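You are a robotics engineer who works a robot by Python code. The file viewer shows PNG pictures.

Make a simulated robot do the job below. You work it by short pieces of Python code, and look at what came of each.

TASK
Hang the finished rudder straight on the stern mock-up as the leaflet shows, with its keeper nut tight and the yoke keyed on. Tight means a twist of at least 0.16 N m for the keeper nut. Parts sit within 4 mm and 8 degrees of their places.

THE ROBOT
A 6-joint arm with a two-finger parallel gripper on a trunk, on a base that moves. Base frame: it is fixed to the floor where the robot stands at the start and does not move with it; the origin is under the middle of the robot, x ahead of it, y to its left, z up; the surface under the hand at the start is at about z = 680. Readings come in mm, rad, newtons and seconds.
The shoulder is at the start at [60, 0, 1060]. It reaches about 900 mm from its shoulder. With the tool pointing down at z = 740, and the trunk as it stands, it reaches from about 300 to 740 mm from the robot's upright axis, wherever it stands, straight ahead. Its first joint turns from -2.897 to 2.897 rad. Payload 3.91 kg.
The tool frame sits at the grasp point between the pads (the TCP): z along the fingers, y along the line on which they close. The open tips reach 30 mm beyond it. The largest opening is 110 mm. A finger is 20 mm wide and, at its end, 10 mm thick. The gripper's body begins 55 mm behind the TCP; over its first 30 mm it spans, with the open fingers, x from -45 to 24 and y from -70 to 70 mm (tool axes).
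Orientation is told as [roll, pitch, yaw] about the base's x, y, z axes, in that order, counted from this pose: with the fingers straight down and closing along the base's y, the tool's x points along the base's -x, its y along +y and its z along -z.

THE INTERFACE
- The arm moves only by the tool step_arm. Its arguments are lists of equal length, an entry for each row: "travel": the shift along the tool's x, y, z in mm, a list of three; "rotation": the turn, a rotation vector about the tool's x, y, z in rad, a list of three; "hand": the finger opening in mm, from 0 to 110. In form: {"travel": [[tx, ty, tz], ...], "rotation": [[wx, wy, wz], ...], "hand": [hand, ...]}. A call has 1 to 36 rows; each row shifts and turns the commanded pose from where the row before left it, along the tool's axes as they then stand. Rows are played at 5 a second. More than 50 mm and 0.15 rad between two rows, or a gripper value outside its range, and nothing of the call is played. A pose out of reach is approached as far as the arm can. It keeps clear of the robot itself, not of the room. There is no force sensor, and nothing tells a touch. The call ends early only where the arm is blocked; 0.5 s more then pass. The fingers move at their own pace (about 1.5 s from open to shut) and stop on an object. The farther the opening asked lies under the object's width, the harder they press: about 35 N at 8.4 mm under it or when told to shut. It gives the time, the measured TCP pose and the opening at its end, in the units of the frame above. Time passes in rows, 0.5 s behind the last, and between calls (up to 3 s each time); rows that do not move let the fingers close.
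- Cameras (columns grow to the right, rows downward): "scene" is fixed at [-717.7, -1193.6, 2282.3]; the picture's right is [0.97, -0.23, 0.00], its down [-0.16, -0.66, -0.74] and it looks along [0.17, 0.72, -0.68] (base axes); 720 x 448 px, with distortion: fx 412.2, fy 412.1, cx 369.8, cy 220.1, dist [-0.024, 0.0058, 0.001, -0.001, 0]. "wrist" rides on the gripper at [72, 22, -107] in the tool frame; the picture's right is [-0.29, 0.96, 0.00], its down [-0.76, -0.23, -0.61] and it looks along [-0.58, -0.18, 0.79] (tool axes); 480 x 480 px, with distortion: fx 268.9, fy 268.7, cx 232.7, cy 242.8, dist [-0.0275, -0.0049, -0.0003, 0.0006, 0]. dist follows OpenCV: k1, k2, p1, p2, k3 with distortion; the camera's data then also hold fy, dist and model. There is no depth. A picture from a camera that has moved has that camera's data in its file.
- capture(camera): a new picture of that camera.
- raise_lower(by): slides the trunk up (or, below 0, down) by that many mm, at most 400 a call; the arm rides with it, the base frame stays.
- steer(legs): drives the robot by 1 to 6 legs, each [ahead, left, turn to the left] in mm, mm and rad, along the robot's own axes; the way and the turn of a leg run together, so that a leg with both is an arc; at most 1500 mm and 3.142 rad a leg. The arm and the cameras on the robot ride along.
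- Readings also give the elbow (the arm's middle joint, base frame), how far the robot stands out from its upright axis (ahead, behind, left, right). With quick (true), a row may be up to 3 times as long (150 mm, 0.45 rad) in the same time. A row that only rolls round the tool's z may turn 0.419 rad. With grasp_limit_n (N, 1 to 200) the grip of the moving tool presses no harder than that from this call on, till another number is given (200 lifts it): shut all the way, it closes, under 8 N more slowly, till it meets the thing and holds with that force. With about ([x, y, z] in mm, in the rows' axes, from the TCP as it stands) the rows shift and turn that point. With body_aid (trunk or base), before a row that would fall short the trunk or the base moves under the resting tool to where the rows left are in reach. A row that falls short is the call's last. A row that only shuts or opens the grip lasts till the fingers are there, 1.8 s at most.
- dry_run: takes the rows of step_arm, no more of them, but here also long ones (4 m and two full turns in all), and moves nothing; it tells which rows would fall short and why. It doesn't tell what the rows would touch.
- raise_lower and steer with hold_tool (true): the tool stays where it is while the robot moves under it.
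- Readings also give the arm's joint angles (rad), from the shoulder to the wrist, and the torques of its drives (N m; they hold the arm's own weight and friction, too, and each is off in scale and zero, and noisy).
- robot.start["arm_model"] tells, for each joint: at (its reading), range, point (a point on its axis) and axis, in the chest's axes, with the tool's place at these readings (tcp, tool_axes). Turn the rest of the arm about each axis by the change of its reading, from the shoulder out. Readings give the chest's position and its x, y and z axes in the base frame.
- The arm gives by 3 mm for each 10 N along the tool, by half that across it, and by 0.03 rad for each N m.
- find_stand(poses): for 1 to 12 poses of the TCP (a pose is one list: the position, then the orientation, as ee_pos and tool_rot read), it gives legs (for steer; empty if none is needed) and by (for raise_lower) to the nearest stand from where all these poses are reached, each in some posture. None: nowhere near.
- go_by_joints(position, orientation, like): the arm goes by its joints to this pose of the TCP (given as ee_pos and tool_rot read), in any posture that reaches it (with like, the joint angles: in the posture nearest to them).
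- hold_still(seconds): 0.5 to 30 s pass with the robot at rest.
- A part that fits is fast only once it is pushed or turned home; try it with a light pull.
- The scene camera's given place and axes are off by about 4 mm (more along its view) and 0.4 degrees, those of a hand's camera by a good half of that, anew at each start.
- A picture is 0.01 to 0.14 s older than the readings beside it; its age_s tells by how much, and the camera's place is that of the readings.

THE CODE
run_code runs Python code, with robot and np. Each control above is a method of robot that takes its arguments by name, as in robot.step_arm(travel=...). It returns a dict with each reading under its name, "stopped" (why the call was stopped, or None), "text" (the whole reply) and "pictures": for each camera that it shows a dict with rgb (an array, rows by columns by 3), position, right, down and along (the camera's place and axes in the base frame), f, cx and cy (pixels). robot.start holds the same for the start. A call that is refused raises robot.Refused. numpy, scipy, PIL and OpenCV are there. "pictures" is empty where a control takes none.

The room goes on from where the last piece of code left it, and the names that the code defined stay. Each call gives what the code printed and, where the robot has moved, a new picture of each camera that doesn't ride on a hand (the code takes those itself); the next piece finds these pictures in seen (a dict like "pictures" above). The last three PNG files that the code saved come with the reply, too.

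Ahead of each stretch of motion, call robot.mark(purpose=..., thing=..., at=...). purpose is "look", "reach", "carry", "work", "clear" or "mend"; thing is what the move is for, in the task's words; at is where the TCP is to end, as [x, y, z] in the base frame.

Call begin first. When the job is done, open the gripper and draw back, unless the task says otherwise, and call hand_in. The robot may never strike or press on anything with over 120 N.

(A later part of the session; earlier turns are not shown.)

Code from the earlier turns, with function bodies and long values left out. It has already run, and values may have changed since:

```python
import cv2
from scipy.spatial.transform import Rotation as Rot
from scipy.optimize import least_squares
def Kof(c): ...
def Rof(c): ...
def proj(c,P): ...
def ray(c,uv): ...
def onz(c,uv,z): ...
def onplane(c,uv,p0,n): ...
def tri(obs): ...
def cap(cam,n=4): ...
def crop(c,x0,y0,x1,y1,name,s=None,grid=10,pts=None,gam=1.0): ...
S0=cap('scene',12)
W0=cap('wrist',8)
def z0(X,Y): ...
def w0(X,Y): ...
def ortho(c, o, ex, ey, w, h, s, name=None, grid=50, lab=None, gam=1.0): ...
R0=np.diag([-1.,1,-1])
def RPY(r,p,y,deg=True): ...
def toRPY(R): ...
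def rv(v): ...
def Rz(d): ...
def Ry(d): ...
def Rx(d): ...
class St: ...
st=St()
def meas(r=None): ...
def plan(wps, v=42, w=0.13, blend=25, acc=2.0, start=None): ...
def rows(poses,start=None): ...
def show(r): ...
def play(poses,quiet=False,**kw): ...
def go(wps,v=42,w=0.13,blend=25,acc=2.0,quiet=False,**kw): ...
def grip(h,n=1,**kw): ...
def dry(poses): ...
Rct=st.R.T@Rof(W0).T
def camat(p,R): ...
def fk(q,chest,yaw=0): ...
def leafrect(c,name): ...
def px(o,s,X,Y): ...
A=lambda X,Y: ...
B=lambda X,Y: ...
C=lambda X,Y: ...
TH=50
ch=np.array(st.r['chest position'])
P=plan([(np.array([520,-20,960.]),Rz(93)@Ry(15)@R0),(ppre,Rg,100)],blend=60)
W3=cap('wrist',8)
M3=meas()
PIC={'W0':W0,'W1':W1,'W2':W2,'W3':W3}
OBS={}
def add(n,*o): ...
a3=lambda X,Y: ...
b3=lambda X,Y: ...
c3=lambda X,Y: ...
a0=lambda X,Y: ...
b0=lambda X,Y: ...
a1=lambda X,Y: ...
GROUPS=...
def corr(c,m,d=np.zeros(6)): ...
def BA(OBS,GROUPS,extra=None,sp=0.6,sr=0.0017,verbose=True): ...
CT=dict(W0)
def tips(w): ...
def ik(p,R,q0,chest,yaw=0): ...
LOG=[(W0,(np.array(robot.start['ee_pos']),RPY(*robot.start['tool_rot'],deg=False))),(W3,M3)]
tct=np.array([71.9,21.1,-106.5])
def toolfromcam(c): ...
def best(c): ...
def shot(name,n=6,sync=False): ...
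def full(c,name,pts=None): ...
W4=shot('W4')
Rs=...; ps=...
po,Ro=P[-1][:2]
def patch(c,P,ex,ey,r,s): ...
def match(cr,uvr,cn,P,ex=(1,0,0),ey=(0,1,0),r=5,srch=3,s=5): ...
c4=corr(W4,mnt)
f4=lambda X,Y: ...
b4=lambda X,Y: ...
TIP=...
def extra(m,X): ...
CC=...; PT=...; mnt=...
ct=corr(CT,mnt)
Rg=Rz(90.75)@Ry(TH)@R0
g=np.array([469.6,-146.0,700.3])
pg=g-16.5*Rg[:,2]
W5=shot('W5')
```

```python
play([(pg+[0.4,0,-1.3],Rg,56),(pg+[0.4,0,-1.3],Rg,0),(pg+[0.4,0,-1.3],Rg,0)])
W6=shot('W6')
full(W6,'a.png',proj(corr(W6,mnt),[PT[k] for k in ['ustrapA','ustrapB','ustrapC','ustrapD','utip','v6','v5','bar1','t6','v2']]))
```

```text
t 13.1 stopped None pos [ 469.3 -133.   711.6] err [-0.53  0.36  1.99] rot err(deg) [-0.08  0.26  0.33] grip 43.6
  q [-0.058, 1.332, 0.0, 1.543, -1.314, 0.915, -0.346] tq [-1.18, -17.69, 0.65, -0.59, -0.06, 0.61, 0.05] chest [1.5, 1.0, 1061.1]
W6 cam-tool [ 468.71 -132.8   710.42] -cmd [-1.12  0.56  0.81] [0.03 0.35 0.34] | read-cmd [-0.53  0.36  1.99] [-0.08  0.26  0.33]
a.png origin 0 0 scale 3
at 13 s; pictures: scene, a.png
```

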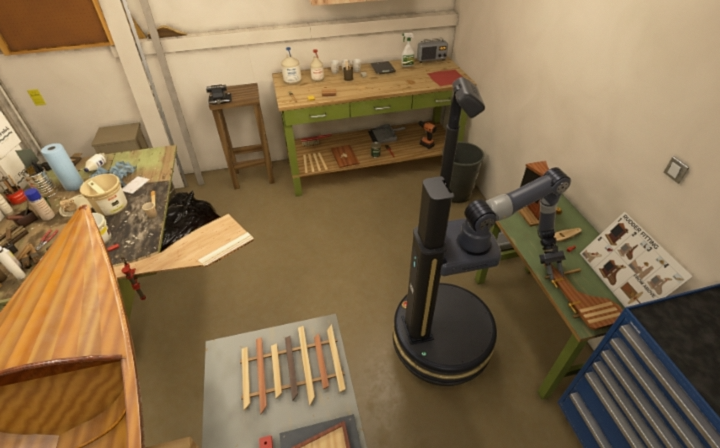

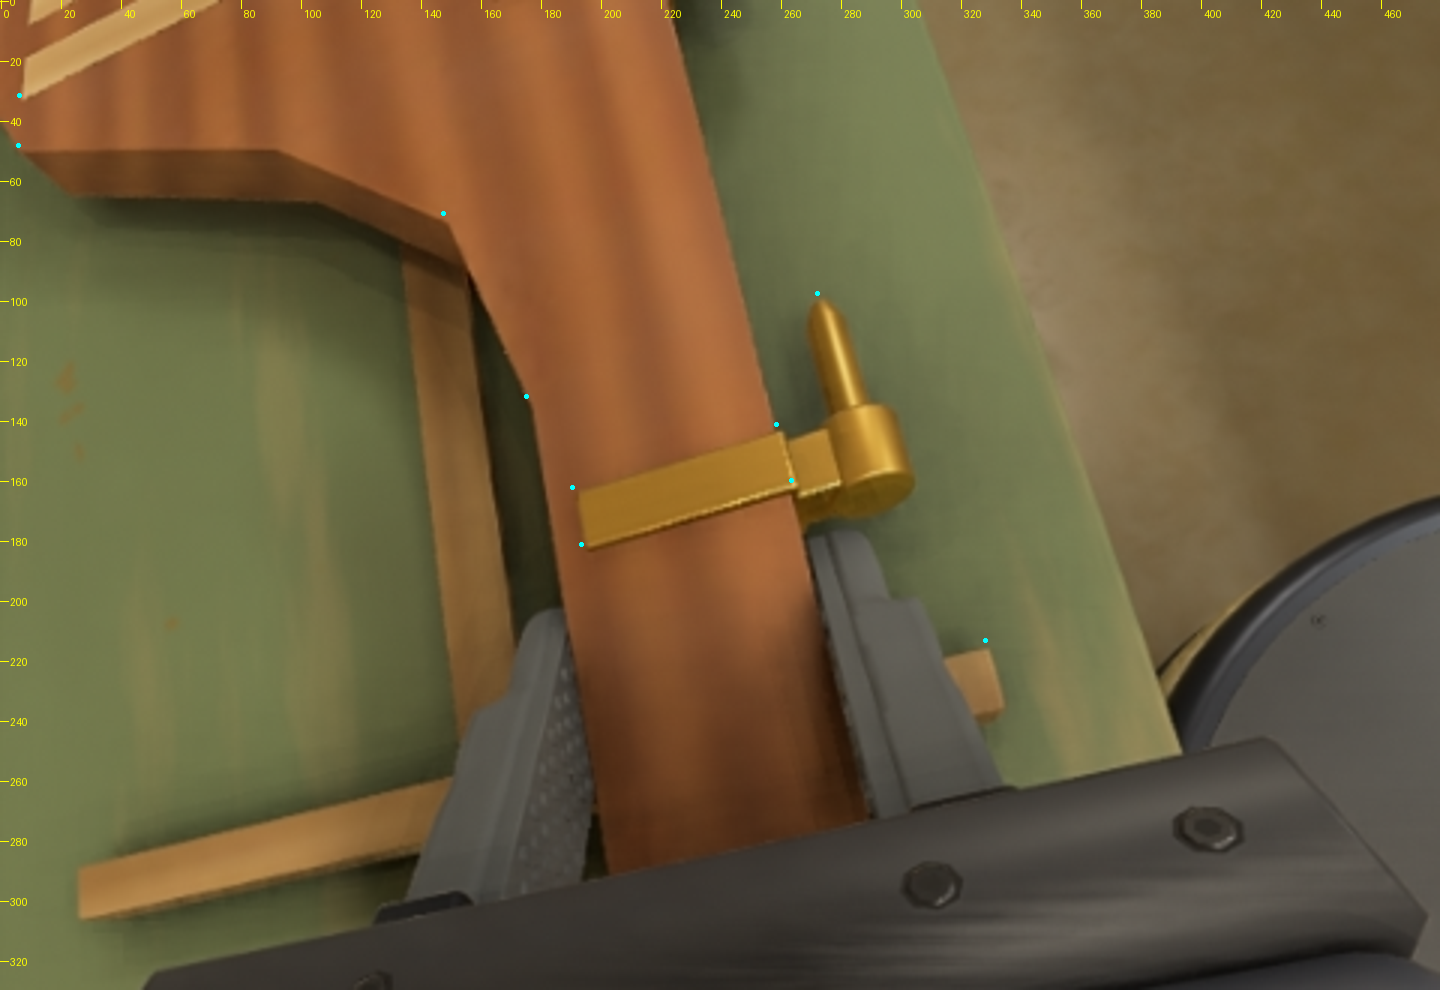

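```python
robot.mark(purpose='carry',thing='rudder',at=[590,190,1020])
go([(st.p+[0,4,45],Rg,0)],v=14,acc=3)
W7=shot('W7')
full(W7,'a.png')
ov=np.stack([W7['rgb'][...,0],W6['rgb'][...,0],W6['rgb'][...,0]],-1)
full({'rgb':ov},'b.png')
```

```text
t 15.5 stopped None pos [ 468.  -128.4  755.1] err [-1.83  0.96  0.49] rot err(deg) [-0.02  0.26  0.16] grip 0.0
  q [-0.068, 1.211, 0.0, 1.613, -1.265, 0.932, -0.403] tq [-0.14, -18.07, 0.55, -1.14, -0.38, 0.89, 0.02] chest [1.5, 1.1, 1061.0]
W7 cam-tool [ 468.84 -129.1   754.85] -cmd [-0.99  0.26  0.25] [-0.11  0.22  0.08] | read-cmd [-1.83  0.96  0.49] [-0.02  0.26  0.16]
a.png origin 0 0 scale 3
b.png origin 0 0 scale 3
at 15 s; pictures: scene, a.png, b.png
```

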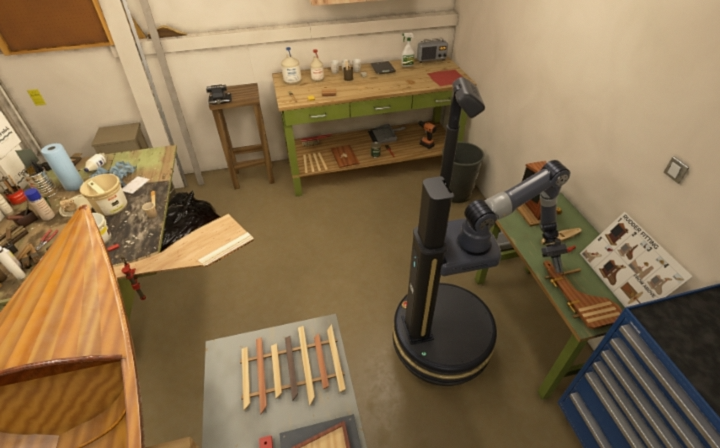

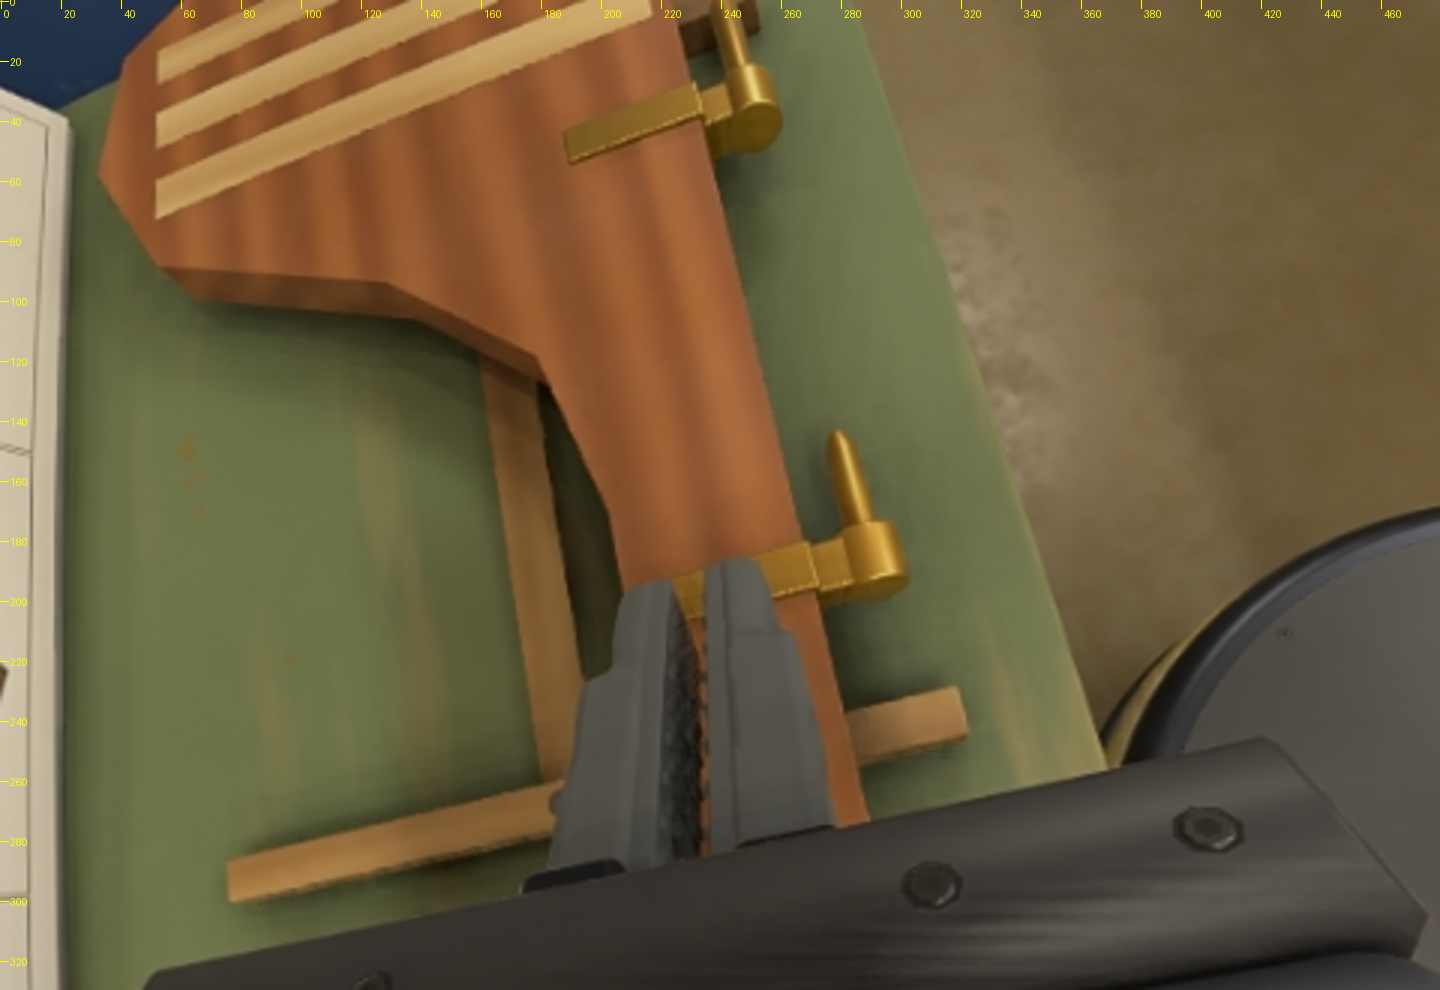

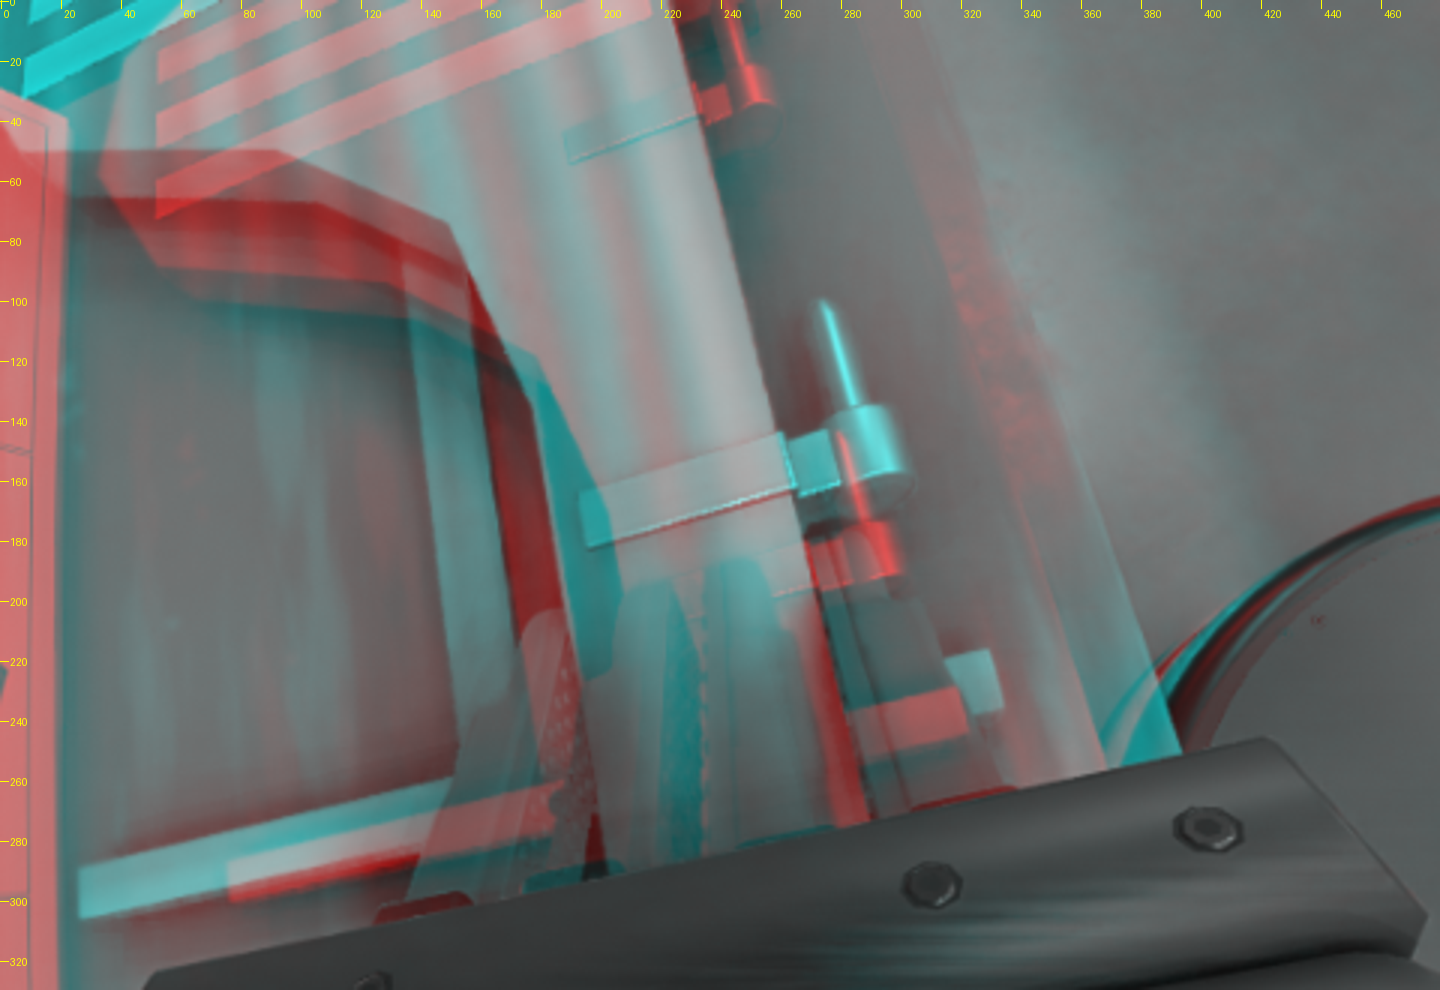

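```python
def pnp(c,obs,prior=None):
    # refine camera from known points
    X=np.array([o[0] for o in obs]);U=np.array([o[1] for o in obs])
    def f(d): return np.r_[((proj(corr(c,mnt,d),X)-U)/0.3).ravel(),d[:3]/0.7,d[3:]/0.002]
    s=least_squares(f,np.zeros(6),x_scale=[1,1,1,.003,.003,.003]);return corr(c,mnt,s.x),s.x
for nm in ['W5','W6','W7']:
    c=corr(PIC[nm],mnt);out=[]
    for n in ['t2','t4','t6','lstrapA','lstrapB','ustrapA','ustrapB','ustrapD','utip','bar1','bar1far']:
        o=[o for o in OBS[n] if o[0] in('W3','W4')][-1]
        u0=proj(c,PT[n])[0]
        if min(u0)<5: continue
        uv,mx=match(CC[o[0]],o[1],c,PT[n],r=4,srch=6)
        if mx>.8: print(nm,n,'%.2f'%mx,onz(c,uv,PT[n][2])-PT[n])
ortho(corr(W7,mnt),[670,-100,708],[0,-1,0],[-1,0,0],360,260,3.5,'a.png',grid=20)
ortho(CC['W4'],[670,-100,708],[0,-1,0],[-1,0,0],360,260,3.5,'b.png',grid=20)
V=np.array([[447,-104],[491,-104],[492,-200],[505,-249],[545,-287.5],[625,-326],[652,-376],[643,-426.6],[608,-449],[468.5,-451.5],[452.4,-439]])
M=cv2.moments(V.astype(np.float32));print(M['m00'],M['m10']/M['m00'],M['m01']/M['m00'])
```

```text
W5 t4 1.00 [ 0.91 -2.79  0.  ]
W5 t6 0.99 [ 0.71 -2.23  0.  ]
W5 ustrapA 0.98 [-0.73 -0.34  0.  ]
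W5 ustrapB 0.96 [-0.77 -0.37  0.  ]
W5 ustrapD 0.94 [-0.92 -0.29  0.  ]
W5 utip 0.99 [-1.25 -0.63  0.  ]
W5 bar1far 0.99 [ 0.12 -0.14  0.  ]
W6 t4 0.99 [-0.58  2.63  0.  ]
W6 t6 0.99 [-0.83  2.71  0.  ]
W6 ustrapA 0.98 [-0.93  1.46  0.  ]
W6 ustrapB 0.97 [-0.97  1.28  0.  ]
W6 ustrapD 0.95 [-0.76  1.19  0.  ]
W6 utip 0.99 [-0.8   1.48  0.  ]
W6 bar1 0.96 [-0.32  1.71  0.  ]
W6 bar1far 0.99 [-0.84  1.49  0.  ]
W7 t2 1.00 [-2.18  3.48  0.  ]
W7 t4 1.00 [-1.95  3.76  0.  ]
W7 t6 0.99 [-1.79  4.3   0.  ]
W7 lstrapA 0.98 [-1.73  5.29  0.  ]
W7 lstrapB 0.95 [-1.94  5.51  0.  ]
W7 ustrapD 0.96 [-0.96  5.45  0.  ]
W7 utip 0.98 [-1.28  5.52  0.  ]
W7 bar1 0.99 [0.63 0.87 0.  ]
W7 bar1far 0.99 [0.59 0.72 0.  ]
37985.70119476318 524.9249200658123 -331.32873300501683
at 15 s; pictures: a.png, b.png
```

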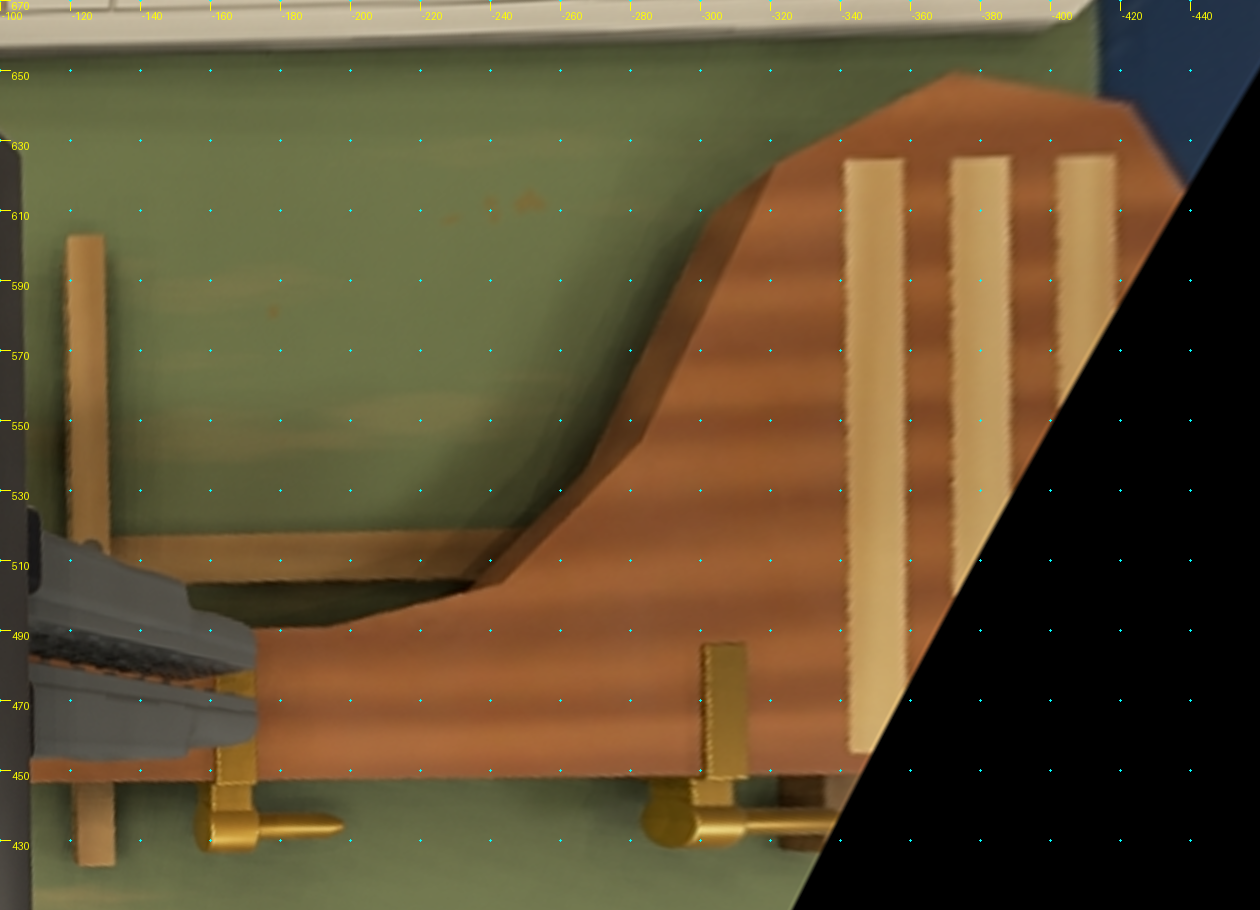

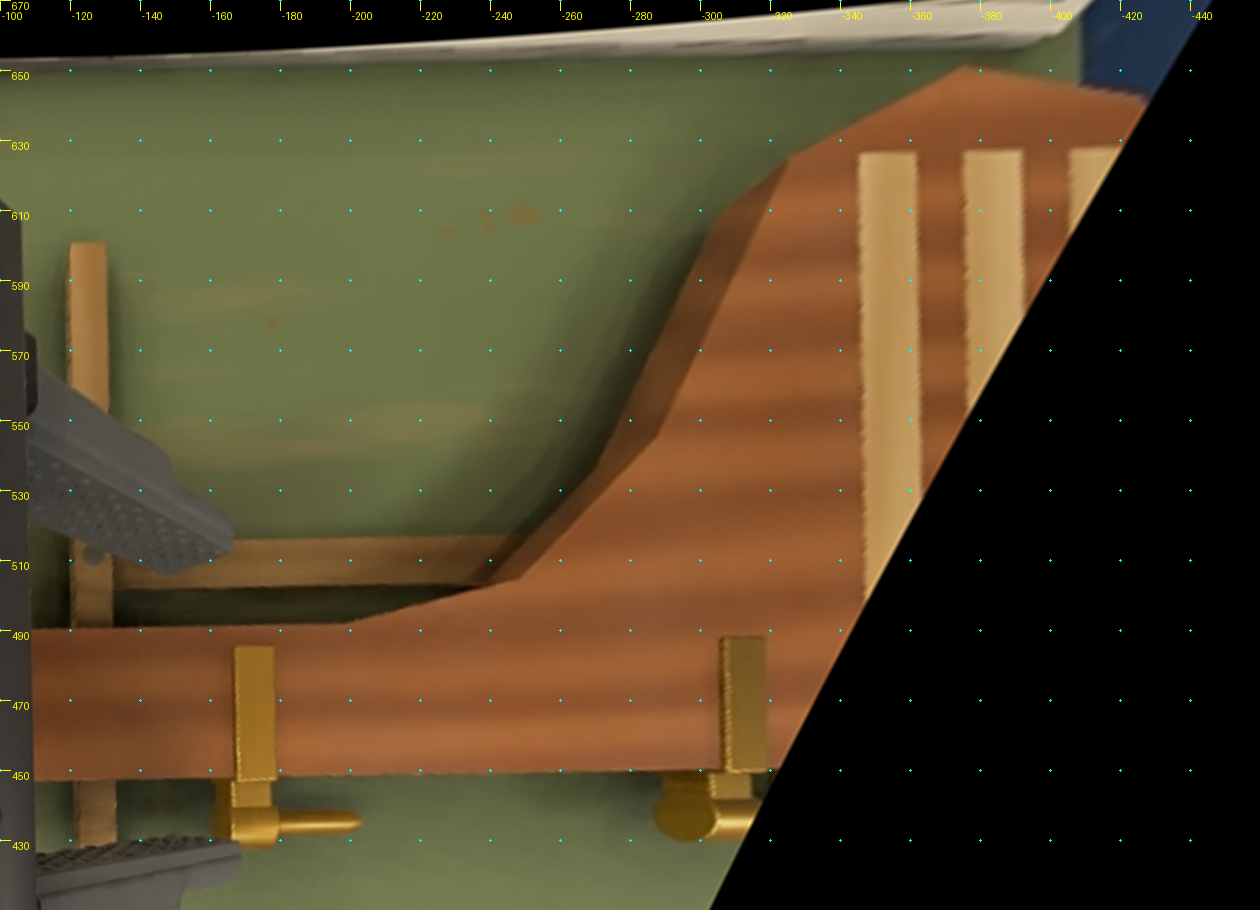

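```python
print('bar1 +y edge',onz(CC['W4'],b4(582,905)[1],691),onz(CC['W4'],f4(178,903)[1],691))
print('table end',onz(CC['W3'],b3(455,102)[1],680),onz(CC['W3'],b3(688,15)[1],680),onz(CC['W3'],c3(2,353)[1],680))
r1=lambda X,Y:(479-(X/2.5-.5),479-(Y/2.5-.5))
print('cab',[onplane(CC['W1'],r1(*a),[0,-480,0],[0,1,0]) for a in [(1015,465),(1198,497)]],[onplane(S0,z0(*a),[0,-470,0],[0,1,0]) for a in [(785,890),(1245,770)]])
def plan2(wps,hand,**k): return [(p,R,hand) for p,R,h in plan(wps,**k)]
TH=70
Rg=Rz(90.45)@Ry(TH)@R0
cor=np.array([468.4,-121.8,687.6]); pg=cor-Rg@np.array([-10,0,30.])
print(pg,'body corner',pg+Rg@[-45,0,-55]);print(ik(pg,Rg,st.r['joint angles'],ch))
P=plan2([(pg+[0,0,32],Rg,None,20),(pg,Rg,None,10)],62,blend=10,w=0.08)
print(len(P));dry(P)
robot.mark(purpose='mend',thing='rudder',at=pg.tolist())
play(P)
W8=shot('W8');full(W8,'a.png')
```

```text
bar1 +y edge [ 446.93 -124.7   691.  ] [ 617.38 -122.74  691.  ]
table end [ 452.61 -468.17  680.  ] [ 422.14 -468.6   680.  ] [ 691.94 -465.1   680.  ]
cab [array([ 764.8 , -480.  ,  984.16]), array([ 657.26, -480.  ,  988.79])] [array([ 539.76, -470.  ,  883.7 ]), array([ 991.95, -470.  ,  907.79])]
[468.21 -97.03 707.26] body corner [467.68 -29.96 683.78]
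(array([-0.23,  1.52,  0.  ,  1.37, -1.27,  1.29, -0.26]), np.float64(1.3085705757003789e-13))
10
every row is in reach
t 17.7 stopped None pos [467.  -98.6 707.6] err [-1.21 -1.57  0.34] rot err(deg) [0.15 0.12 0.33] grip 62.4
  q [-0.23, 1.508, 0.0, 1.386, -1.272, 1.281, -0.255] tq [-0.23, -19.87, 0.58, -0.15, -0.41, 1.06, 0.09] chest [1.5, 1.3, 1061.0]
W8 cam-tool [466.05 -96.7  708.23] -cmd [-2.16  0.33  0.97] [0.24 0.17 0.21] | read-cmd [-1.21 -1.57  0.34] [0.15 0.12 0.33]
a.png origin 0 0 scale 3
at 18 s; pictures: scene, a.png
```

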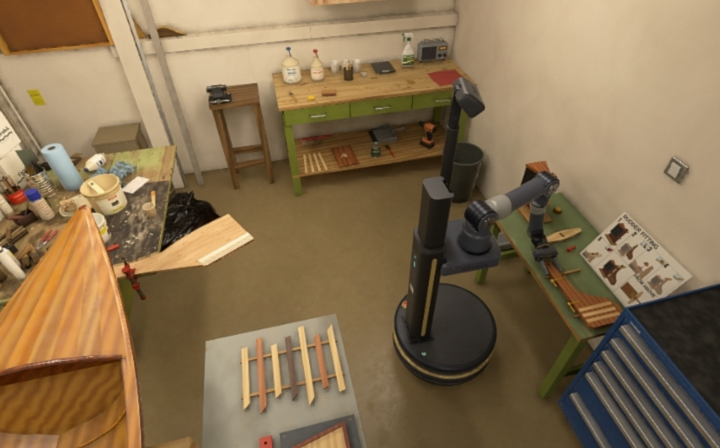

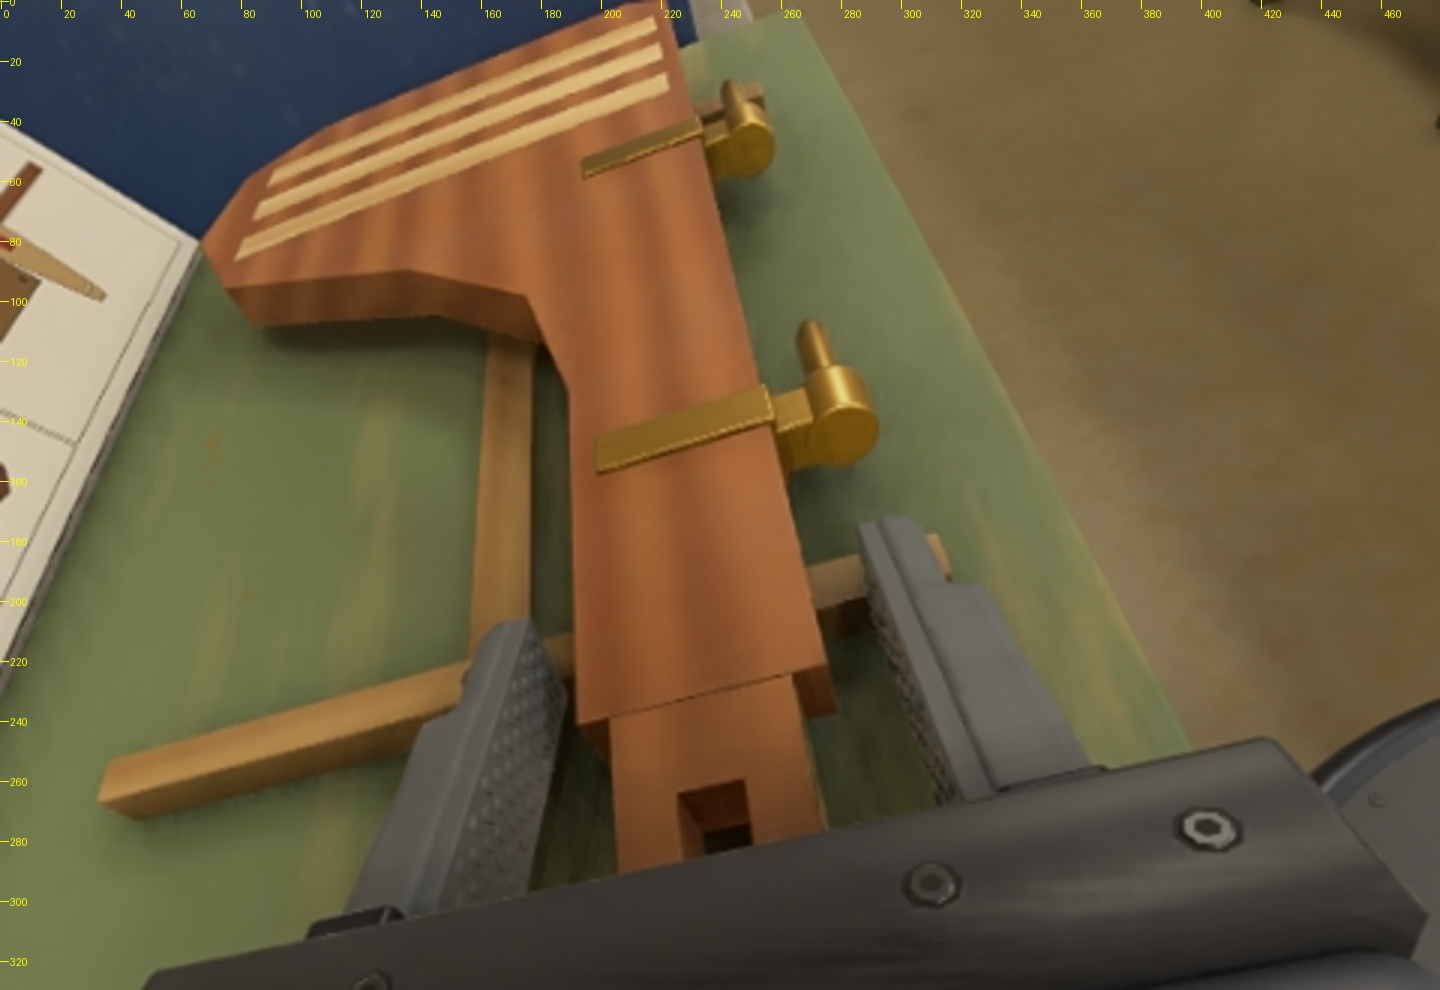

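```python
crop(W8,180,0,300,110,'a.png',s=10,grid=5)
crop(W8,55,40,195,135,'b.png',s=9,grid=5)
crop(W8,180,100,310,295,'c.png',s=7,grid=10)
```

```text
a.png origin 180 0 scale 10
b.png origin 55 40 scale 9
c.png origin 180 100 scale 7
at 18 s; pictures: a.png, b.png, c.png
```

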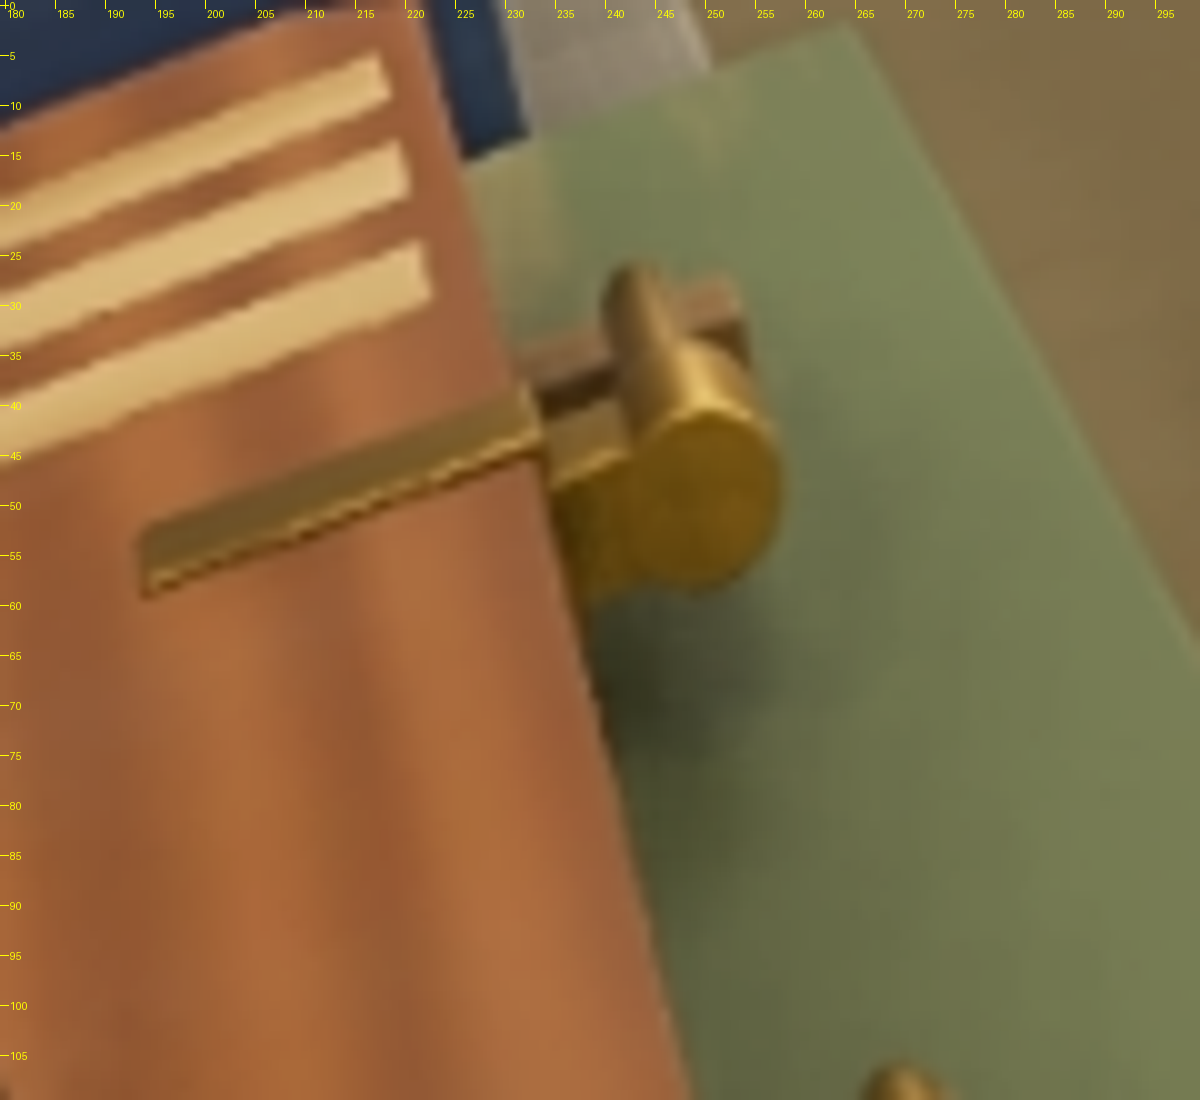

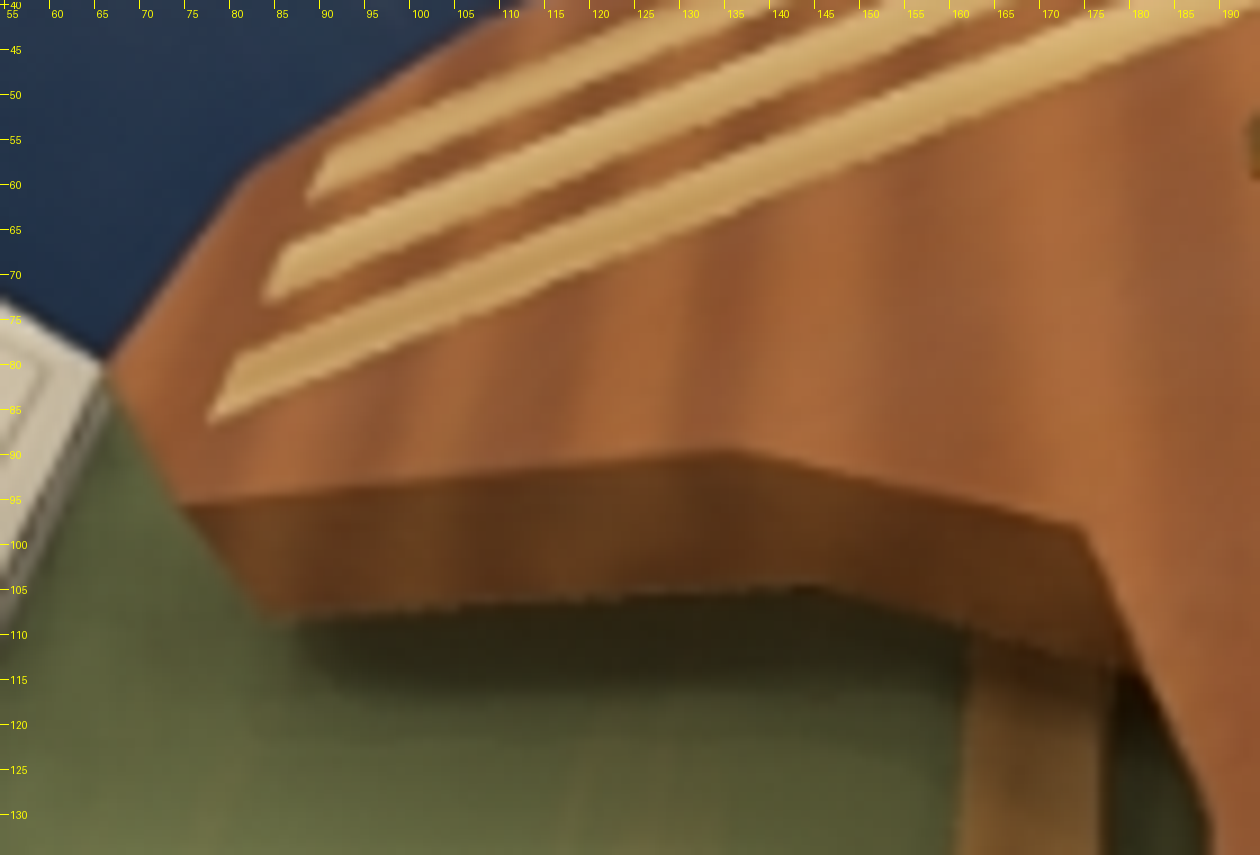

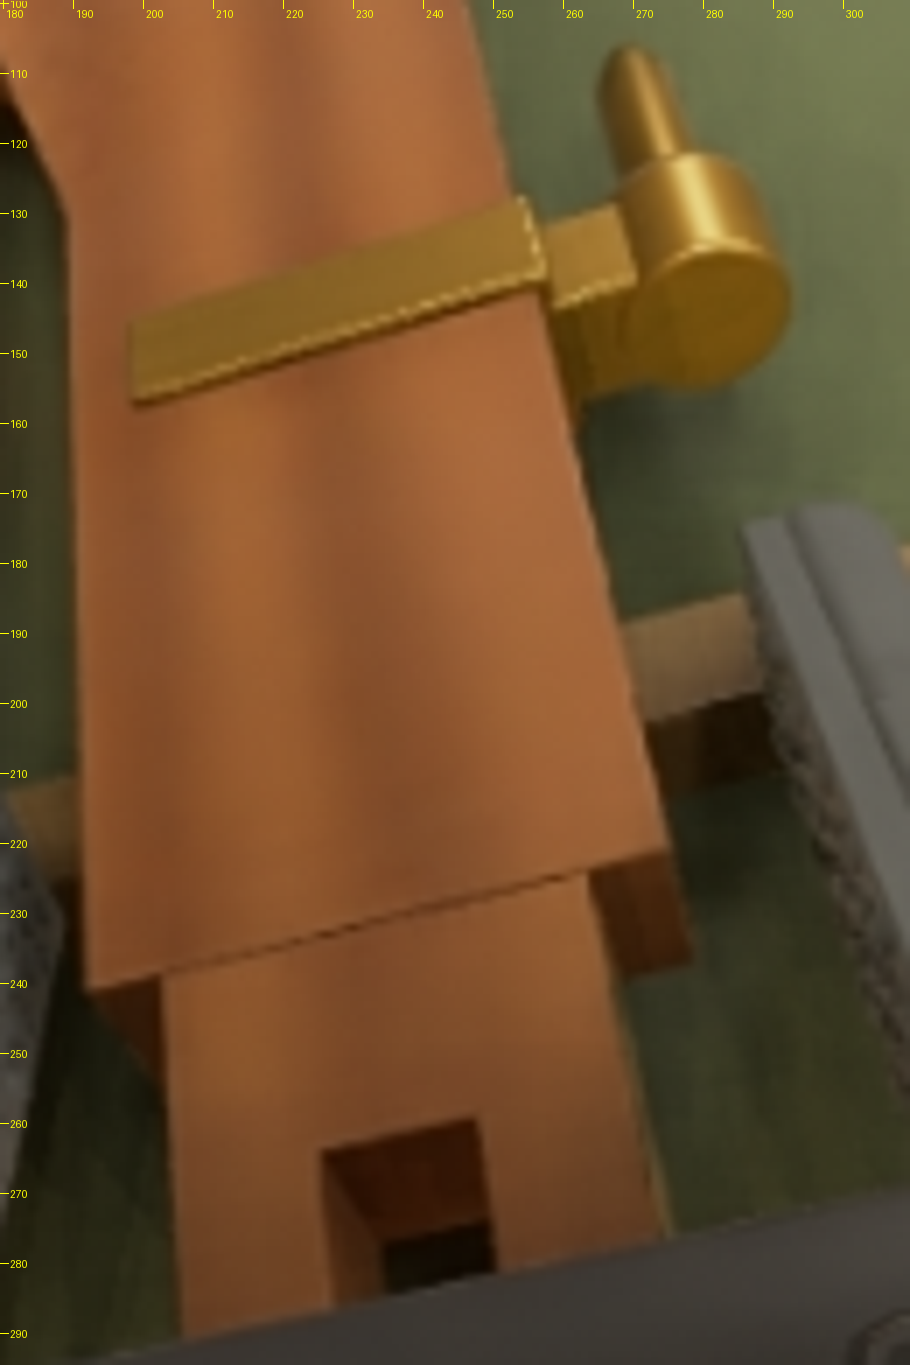

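```python
a8=lambda X,Y:('W8',px((180,0),10,X,Y));b8=lambda X,Y:('W8',px((55,40),9,X,Y));c8=lambda X,Y:('W8',px((180,100),7,X,Y))
O8={'s1':a8(378,51),'s2':a8(394,98),'s3':a8(400,139),'s4':a8(414,192),'s5':a8(419,239),'s6':a8(435,297),'t1':b8(327,149),'t2':b8(303,207),'t3':b8(284,247),'t4':b8(260,306),'t5':b8(235,354),'t6':b8(205,427),'v2':b8(175,506),'v4':b8(737,448),'v5':b8(1084,525),'v3':b8(244,177),'ustrapA':c8(129,319),'ustrapB':c8(131,401),'ustrapC':c8(528,194),'ustrapD':c8(547,279),'lstrapA':a8(136,533),'lstrapB':a8(143,590)}
# model frame: x into the rudder (away from seen face), y forward, z up; origin on the hinge under the upper pintle head
ya=np.radians(1.0);RM=np.array([[0,0,-1],[-np.cos(ya),-np.sin(ya),0],[-np.sin(ya),np.cos(ya),0]]).T
oM=np.array([433.8,-181,700.0])
def toM(P): return (np.array(P)-oM)@RM
def camM(c,R,p):  # camera expressed in a frame with pose (R,p)
    c2=dict(c);c2['position']=(c['position']-p)@R;c2['right'],c2['down'],c2['along']=(R.T@Rof(c).T).T;return c2
MP={k:toM(PT[k]) for k in list(O8)+['utip','ltip','v1','v6']}
def fitcam(c,X,U,w=None):
    def f(d): return ((proj(corr(c,np.zeros(6),d),X)-U)).ravel()
    s=least_squares(f,np.zeros(6),x_scale=[1,1,1,.003,.003,.003],loss='soft_l1',f_scale=0.4);return corr(c,np.zeros(6),s.x),s.fun.reshape(-1,2)
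c8M,res=fitcam(camM(corr(W8,mnt),RM,oM),np.array([MP[k] for k in O8]),np.array([O8[k][1] for k in O8]))
for k,r_ in zip(O8,res): print(k,MP[k],r_)
print('utip',MP['utip'],'ltip',MP['ltip'])
onx=lambda c,uv,x:onplane(c,uv,[x,0,0],[1,0,0])
for n,o in [('shA',c8(86,992)),('shF',c8(670,846)),('tenA',c8(160,976)),('tenF',c8(588,872)),('holeA',c8(321,1151)),('holeF',c8(477,1117))]: print(n,onx(c8M,o[1],-7.9))
sh=onx(c8M,c8(670,846)[1],-7.9);print('shF under',onplane(c8M,c8(696,961)[1],sh,[0,0,1]))
print('v2 under',onplane(c8M,b8(272,622)[1],MP['v2'],[0,0,1]))
print('uhead top',onx(c8M,c8(712,318)[1],0),'lhead top',onx(c8M,a8(703,503)[1],0),'utip',onx(c8M,c8(627,50)[1],0))
ctm=corr(CT,mnt)
def rudInTool(cM):
    R=Rof(ctm).T@Rof(cM);return R,ctm['position']-R@cM['position']
Rrt,prt=rudInTool(c8M)
for t in [(-10,22,30),(10,22,30),(-10,-22,30),(0,0,0)]: print(t,(np.array(t)-prt)@Rrt)
print('tool axes in model',Rrt)
```

```text
s1 [  -7.84  -20.26 -244.29] [0.22 0.05]
s2 [  -7.82  -20.28 -227.57] [-0.37  0.14]
s3 [  -7.89  -20.28 -213.95] [-0.1   0.08]
s4 [  -7.86  -20.16 -197.77] [-0.27 -0.05]
s5 [  -7.84  -20.28 -184.28] [ 0.12 -0.09]
s6 [  -7.86  -20.2  -168.23] [-0.16 -0.09]
t1 [  -7.9  -189.87 -244.08] [0.15 0.3 ]
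t2 [  -7.83 -190.03 -227.78] [ 0.11 -0.28]
t3 [  -7.86 -189.94 -214.32] [-0.02  0.23]
t4 [  -7.82 -189.78 -197.53] [-0.21  0.27]
t5 [  -7.89 -189.97 -184.01] [-0.17  0.56]
t6 [  -7.85 -189.88 -167.7 ] [ 0.03 -0.36]
v2 [  -7.87 -188.63 -148.42] [ 0.26 -0.45]
v4 [  -7.83 -109.85 -108.98] [-0.41 -0.37]
v5 [ -7.95 -69.8  -69.68] [-0.21 -1.  ]
v3 [  -7.87 -204.83 -249.05] [ 0.27 -0.22]
ustrapA [ -7.92 -51.79   1.95] [-0.03  0.53]
ustrapB [ -7.98 -51.76  13.48] [0.23 0.28]
ustrapC [ -7.94 -13.44   1.67] [-0.17  0.35]
ustrapD [ -8.04 -13.21  12.91] [ 0.18 -1.06]
lstrapA [  -8.02  -51.86 -137.84] [0.52 0.22]
lstrapB [  -7.92  -51.9  -126.48] [ 0.04 -0.09]
utip [ -0.32   0.11 -27.98] ltip [  -0.31   -0.09 -177.85]
shA [ -7.9  -57.53  75.76]
shF [ -7.9  -14.58  75.69]
tenA [ -7.9  -51.82  75.97]
tenF [ -7.9  -20.41  76.15]
holeA [ -7.9  -41.24  92.94]
holeF [ -7.9  -30.62  93.04]
shF under [  7.16 -14.74  75.69]
v2 under [   8.2  -188.54 -148.42]
uhead top [-0.   -0.27 15.07] lhead top [  -0.     -0.7  -123.15] utip [  0.    -0.14 -27.99]
(-10, 22, 30) [ 11.27 -13.71  52.53]
(10, 22, 30) [ -7.49 -13.77  45.59]
(-10, -22, 30) [ 11.41 -57.71  52.52]
(0, 0, 0) [ -8.45 -35.78  77.19]
tool axes in model [[-0.94 -0.   -0.35]
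 [-0.    1.    0.  ]
 [ 0.35  0.   -0.94]]
at 18 s; pictures: none, as the robot has not moved
```

```python
grip(0,1)
W9=shot('W9')
pg0,Rg0=st.p.copy(),st.R.copy()
ax=np.array([np.cos(np.radians(.75)),np.sin(np.radians(.75)),0])
pv1=np.array([468,-371.3,691.3]);pv2=np.array([468,-446.0,680.]);f1=8.6
def pivot(phi,lift=0):
    Q=rv(ax*np.radians(min(phi,f1)));p=pv1+Q@(pg0-pv1);R=Q@Rg0
    if phi>f1:
        Q=rv(ax*np.radians(phi-f1));p=pv2+Q@(p-pv2);R=Q@R
    return p+[0,0,lift],R,0
for ph_ in (20,45,70,85):
    p,R,_=pivot(ph_);print(ph_,p,ik(p,R,st.r['joint angles'],ch),'cam',p+R@tct)
dry([pivot(a) for a in np.linspace(5,88,20)])
if 42<st.r['grip_width']<45:
    robot.mark(purpose='carry',thing='rudder',at=[590,190,1090])
    play([pivot(a) for a in [0.5,2,4.5,8,11.5,15,17.8,19.4,20]])
    W10=shot('W10');full(W10,'a.png')
    full({'rgb':np.stack([W10['rgb'][...,0],W9['rgb'][...,0],W9['rgb'][...,0]],-1)},'b.png')
```

```text
t 18.9 stopped None pos [467.4 -98.5 707.9] err [-0.81 -1.47  0.64] rot err(deg) [0.04 0.24 0.18] grip 43.6
  q [-0.23, 1.508, 0.0, 1.384, -1.272, 1.283, -0.257] tq [-0.04, -17.84, 0.39, 0.05, -0.05, 0.77, 0.04] chest [1.5, 1.4, 1061.1]
W9 cam-tool [466.33 -96.56 708.52] -cmd [-1.87  0.47  1.26] [0.15 0.25 0.22] | read-cmd [-0.81 -1.47  0.64] [0.04 0.24 0.18]
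20 [ 468.54 -122.73  814.63] (array([-0.08,  1.06,  0.  ,  1.68, -1.19,  0.97, -0.5 ]), np.float64(2.04326070645012e-11)) cam [447.37 -87.54 938.21]
45 [ 469.68 -209.91  938.62] (array([ 0.3 ,  0.65,  0.  ,  1.65, -0.6 ,  0.8 , -1.46]), np.float64(2.2293553740415492e-13)) cam [ 449.24 -230.25 1065.61]
70 [ 471.4  -341.31 1014.15] (array([ 0.69,  0.74,  0.  ,  1.14, -0.  ,  1.27, -2.27]), np.float64(2.0676501143287394e-13)) cam [ 451.64 -413.44 1120.75]
85 [ 472.58 -431.35 1029.85] (array([ 0.87,  1.06,  0.  ,  0.54,  0.16,  1.75, -2.44]), np.float64(1.648288463752466e-11)) cam [ 453.15 -528.62 1114.22]
every row is in reach
t 21.1 stopped None pos [ 468.3 -122.   815.4] err [-0.24  0.73  0.77] rot err(deg) [ 0.21  0.16 -0.08] grip 43.6
  q [-0.084, 1.047, 0.0, 1.684, -1.183, 0.965, -0.508] tq [0.15, -18.0, 0.52, -1.79, -0.44, 1.81, 0.07] chest [1.6, 1.1, 1061.0]
W10 cam-tool [ 467.51 -121.35  815.28] -cmd [-1.03  1.38  0.65] [0.23 0.02 0.14] | read-cmd [-0.24  0.73  0.77] [ 0.21  0.16 -0.08]
a.png origin 0 0 scale 3
b.png origin 0 0 scale 3
at 21 s; pictures: scene, a.png, b.png
```

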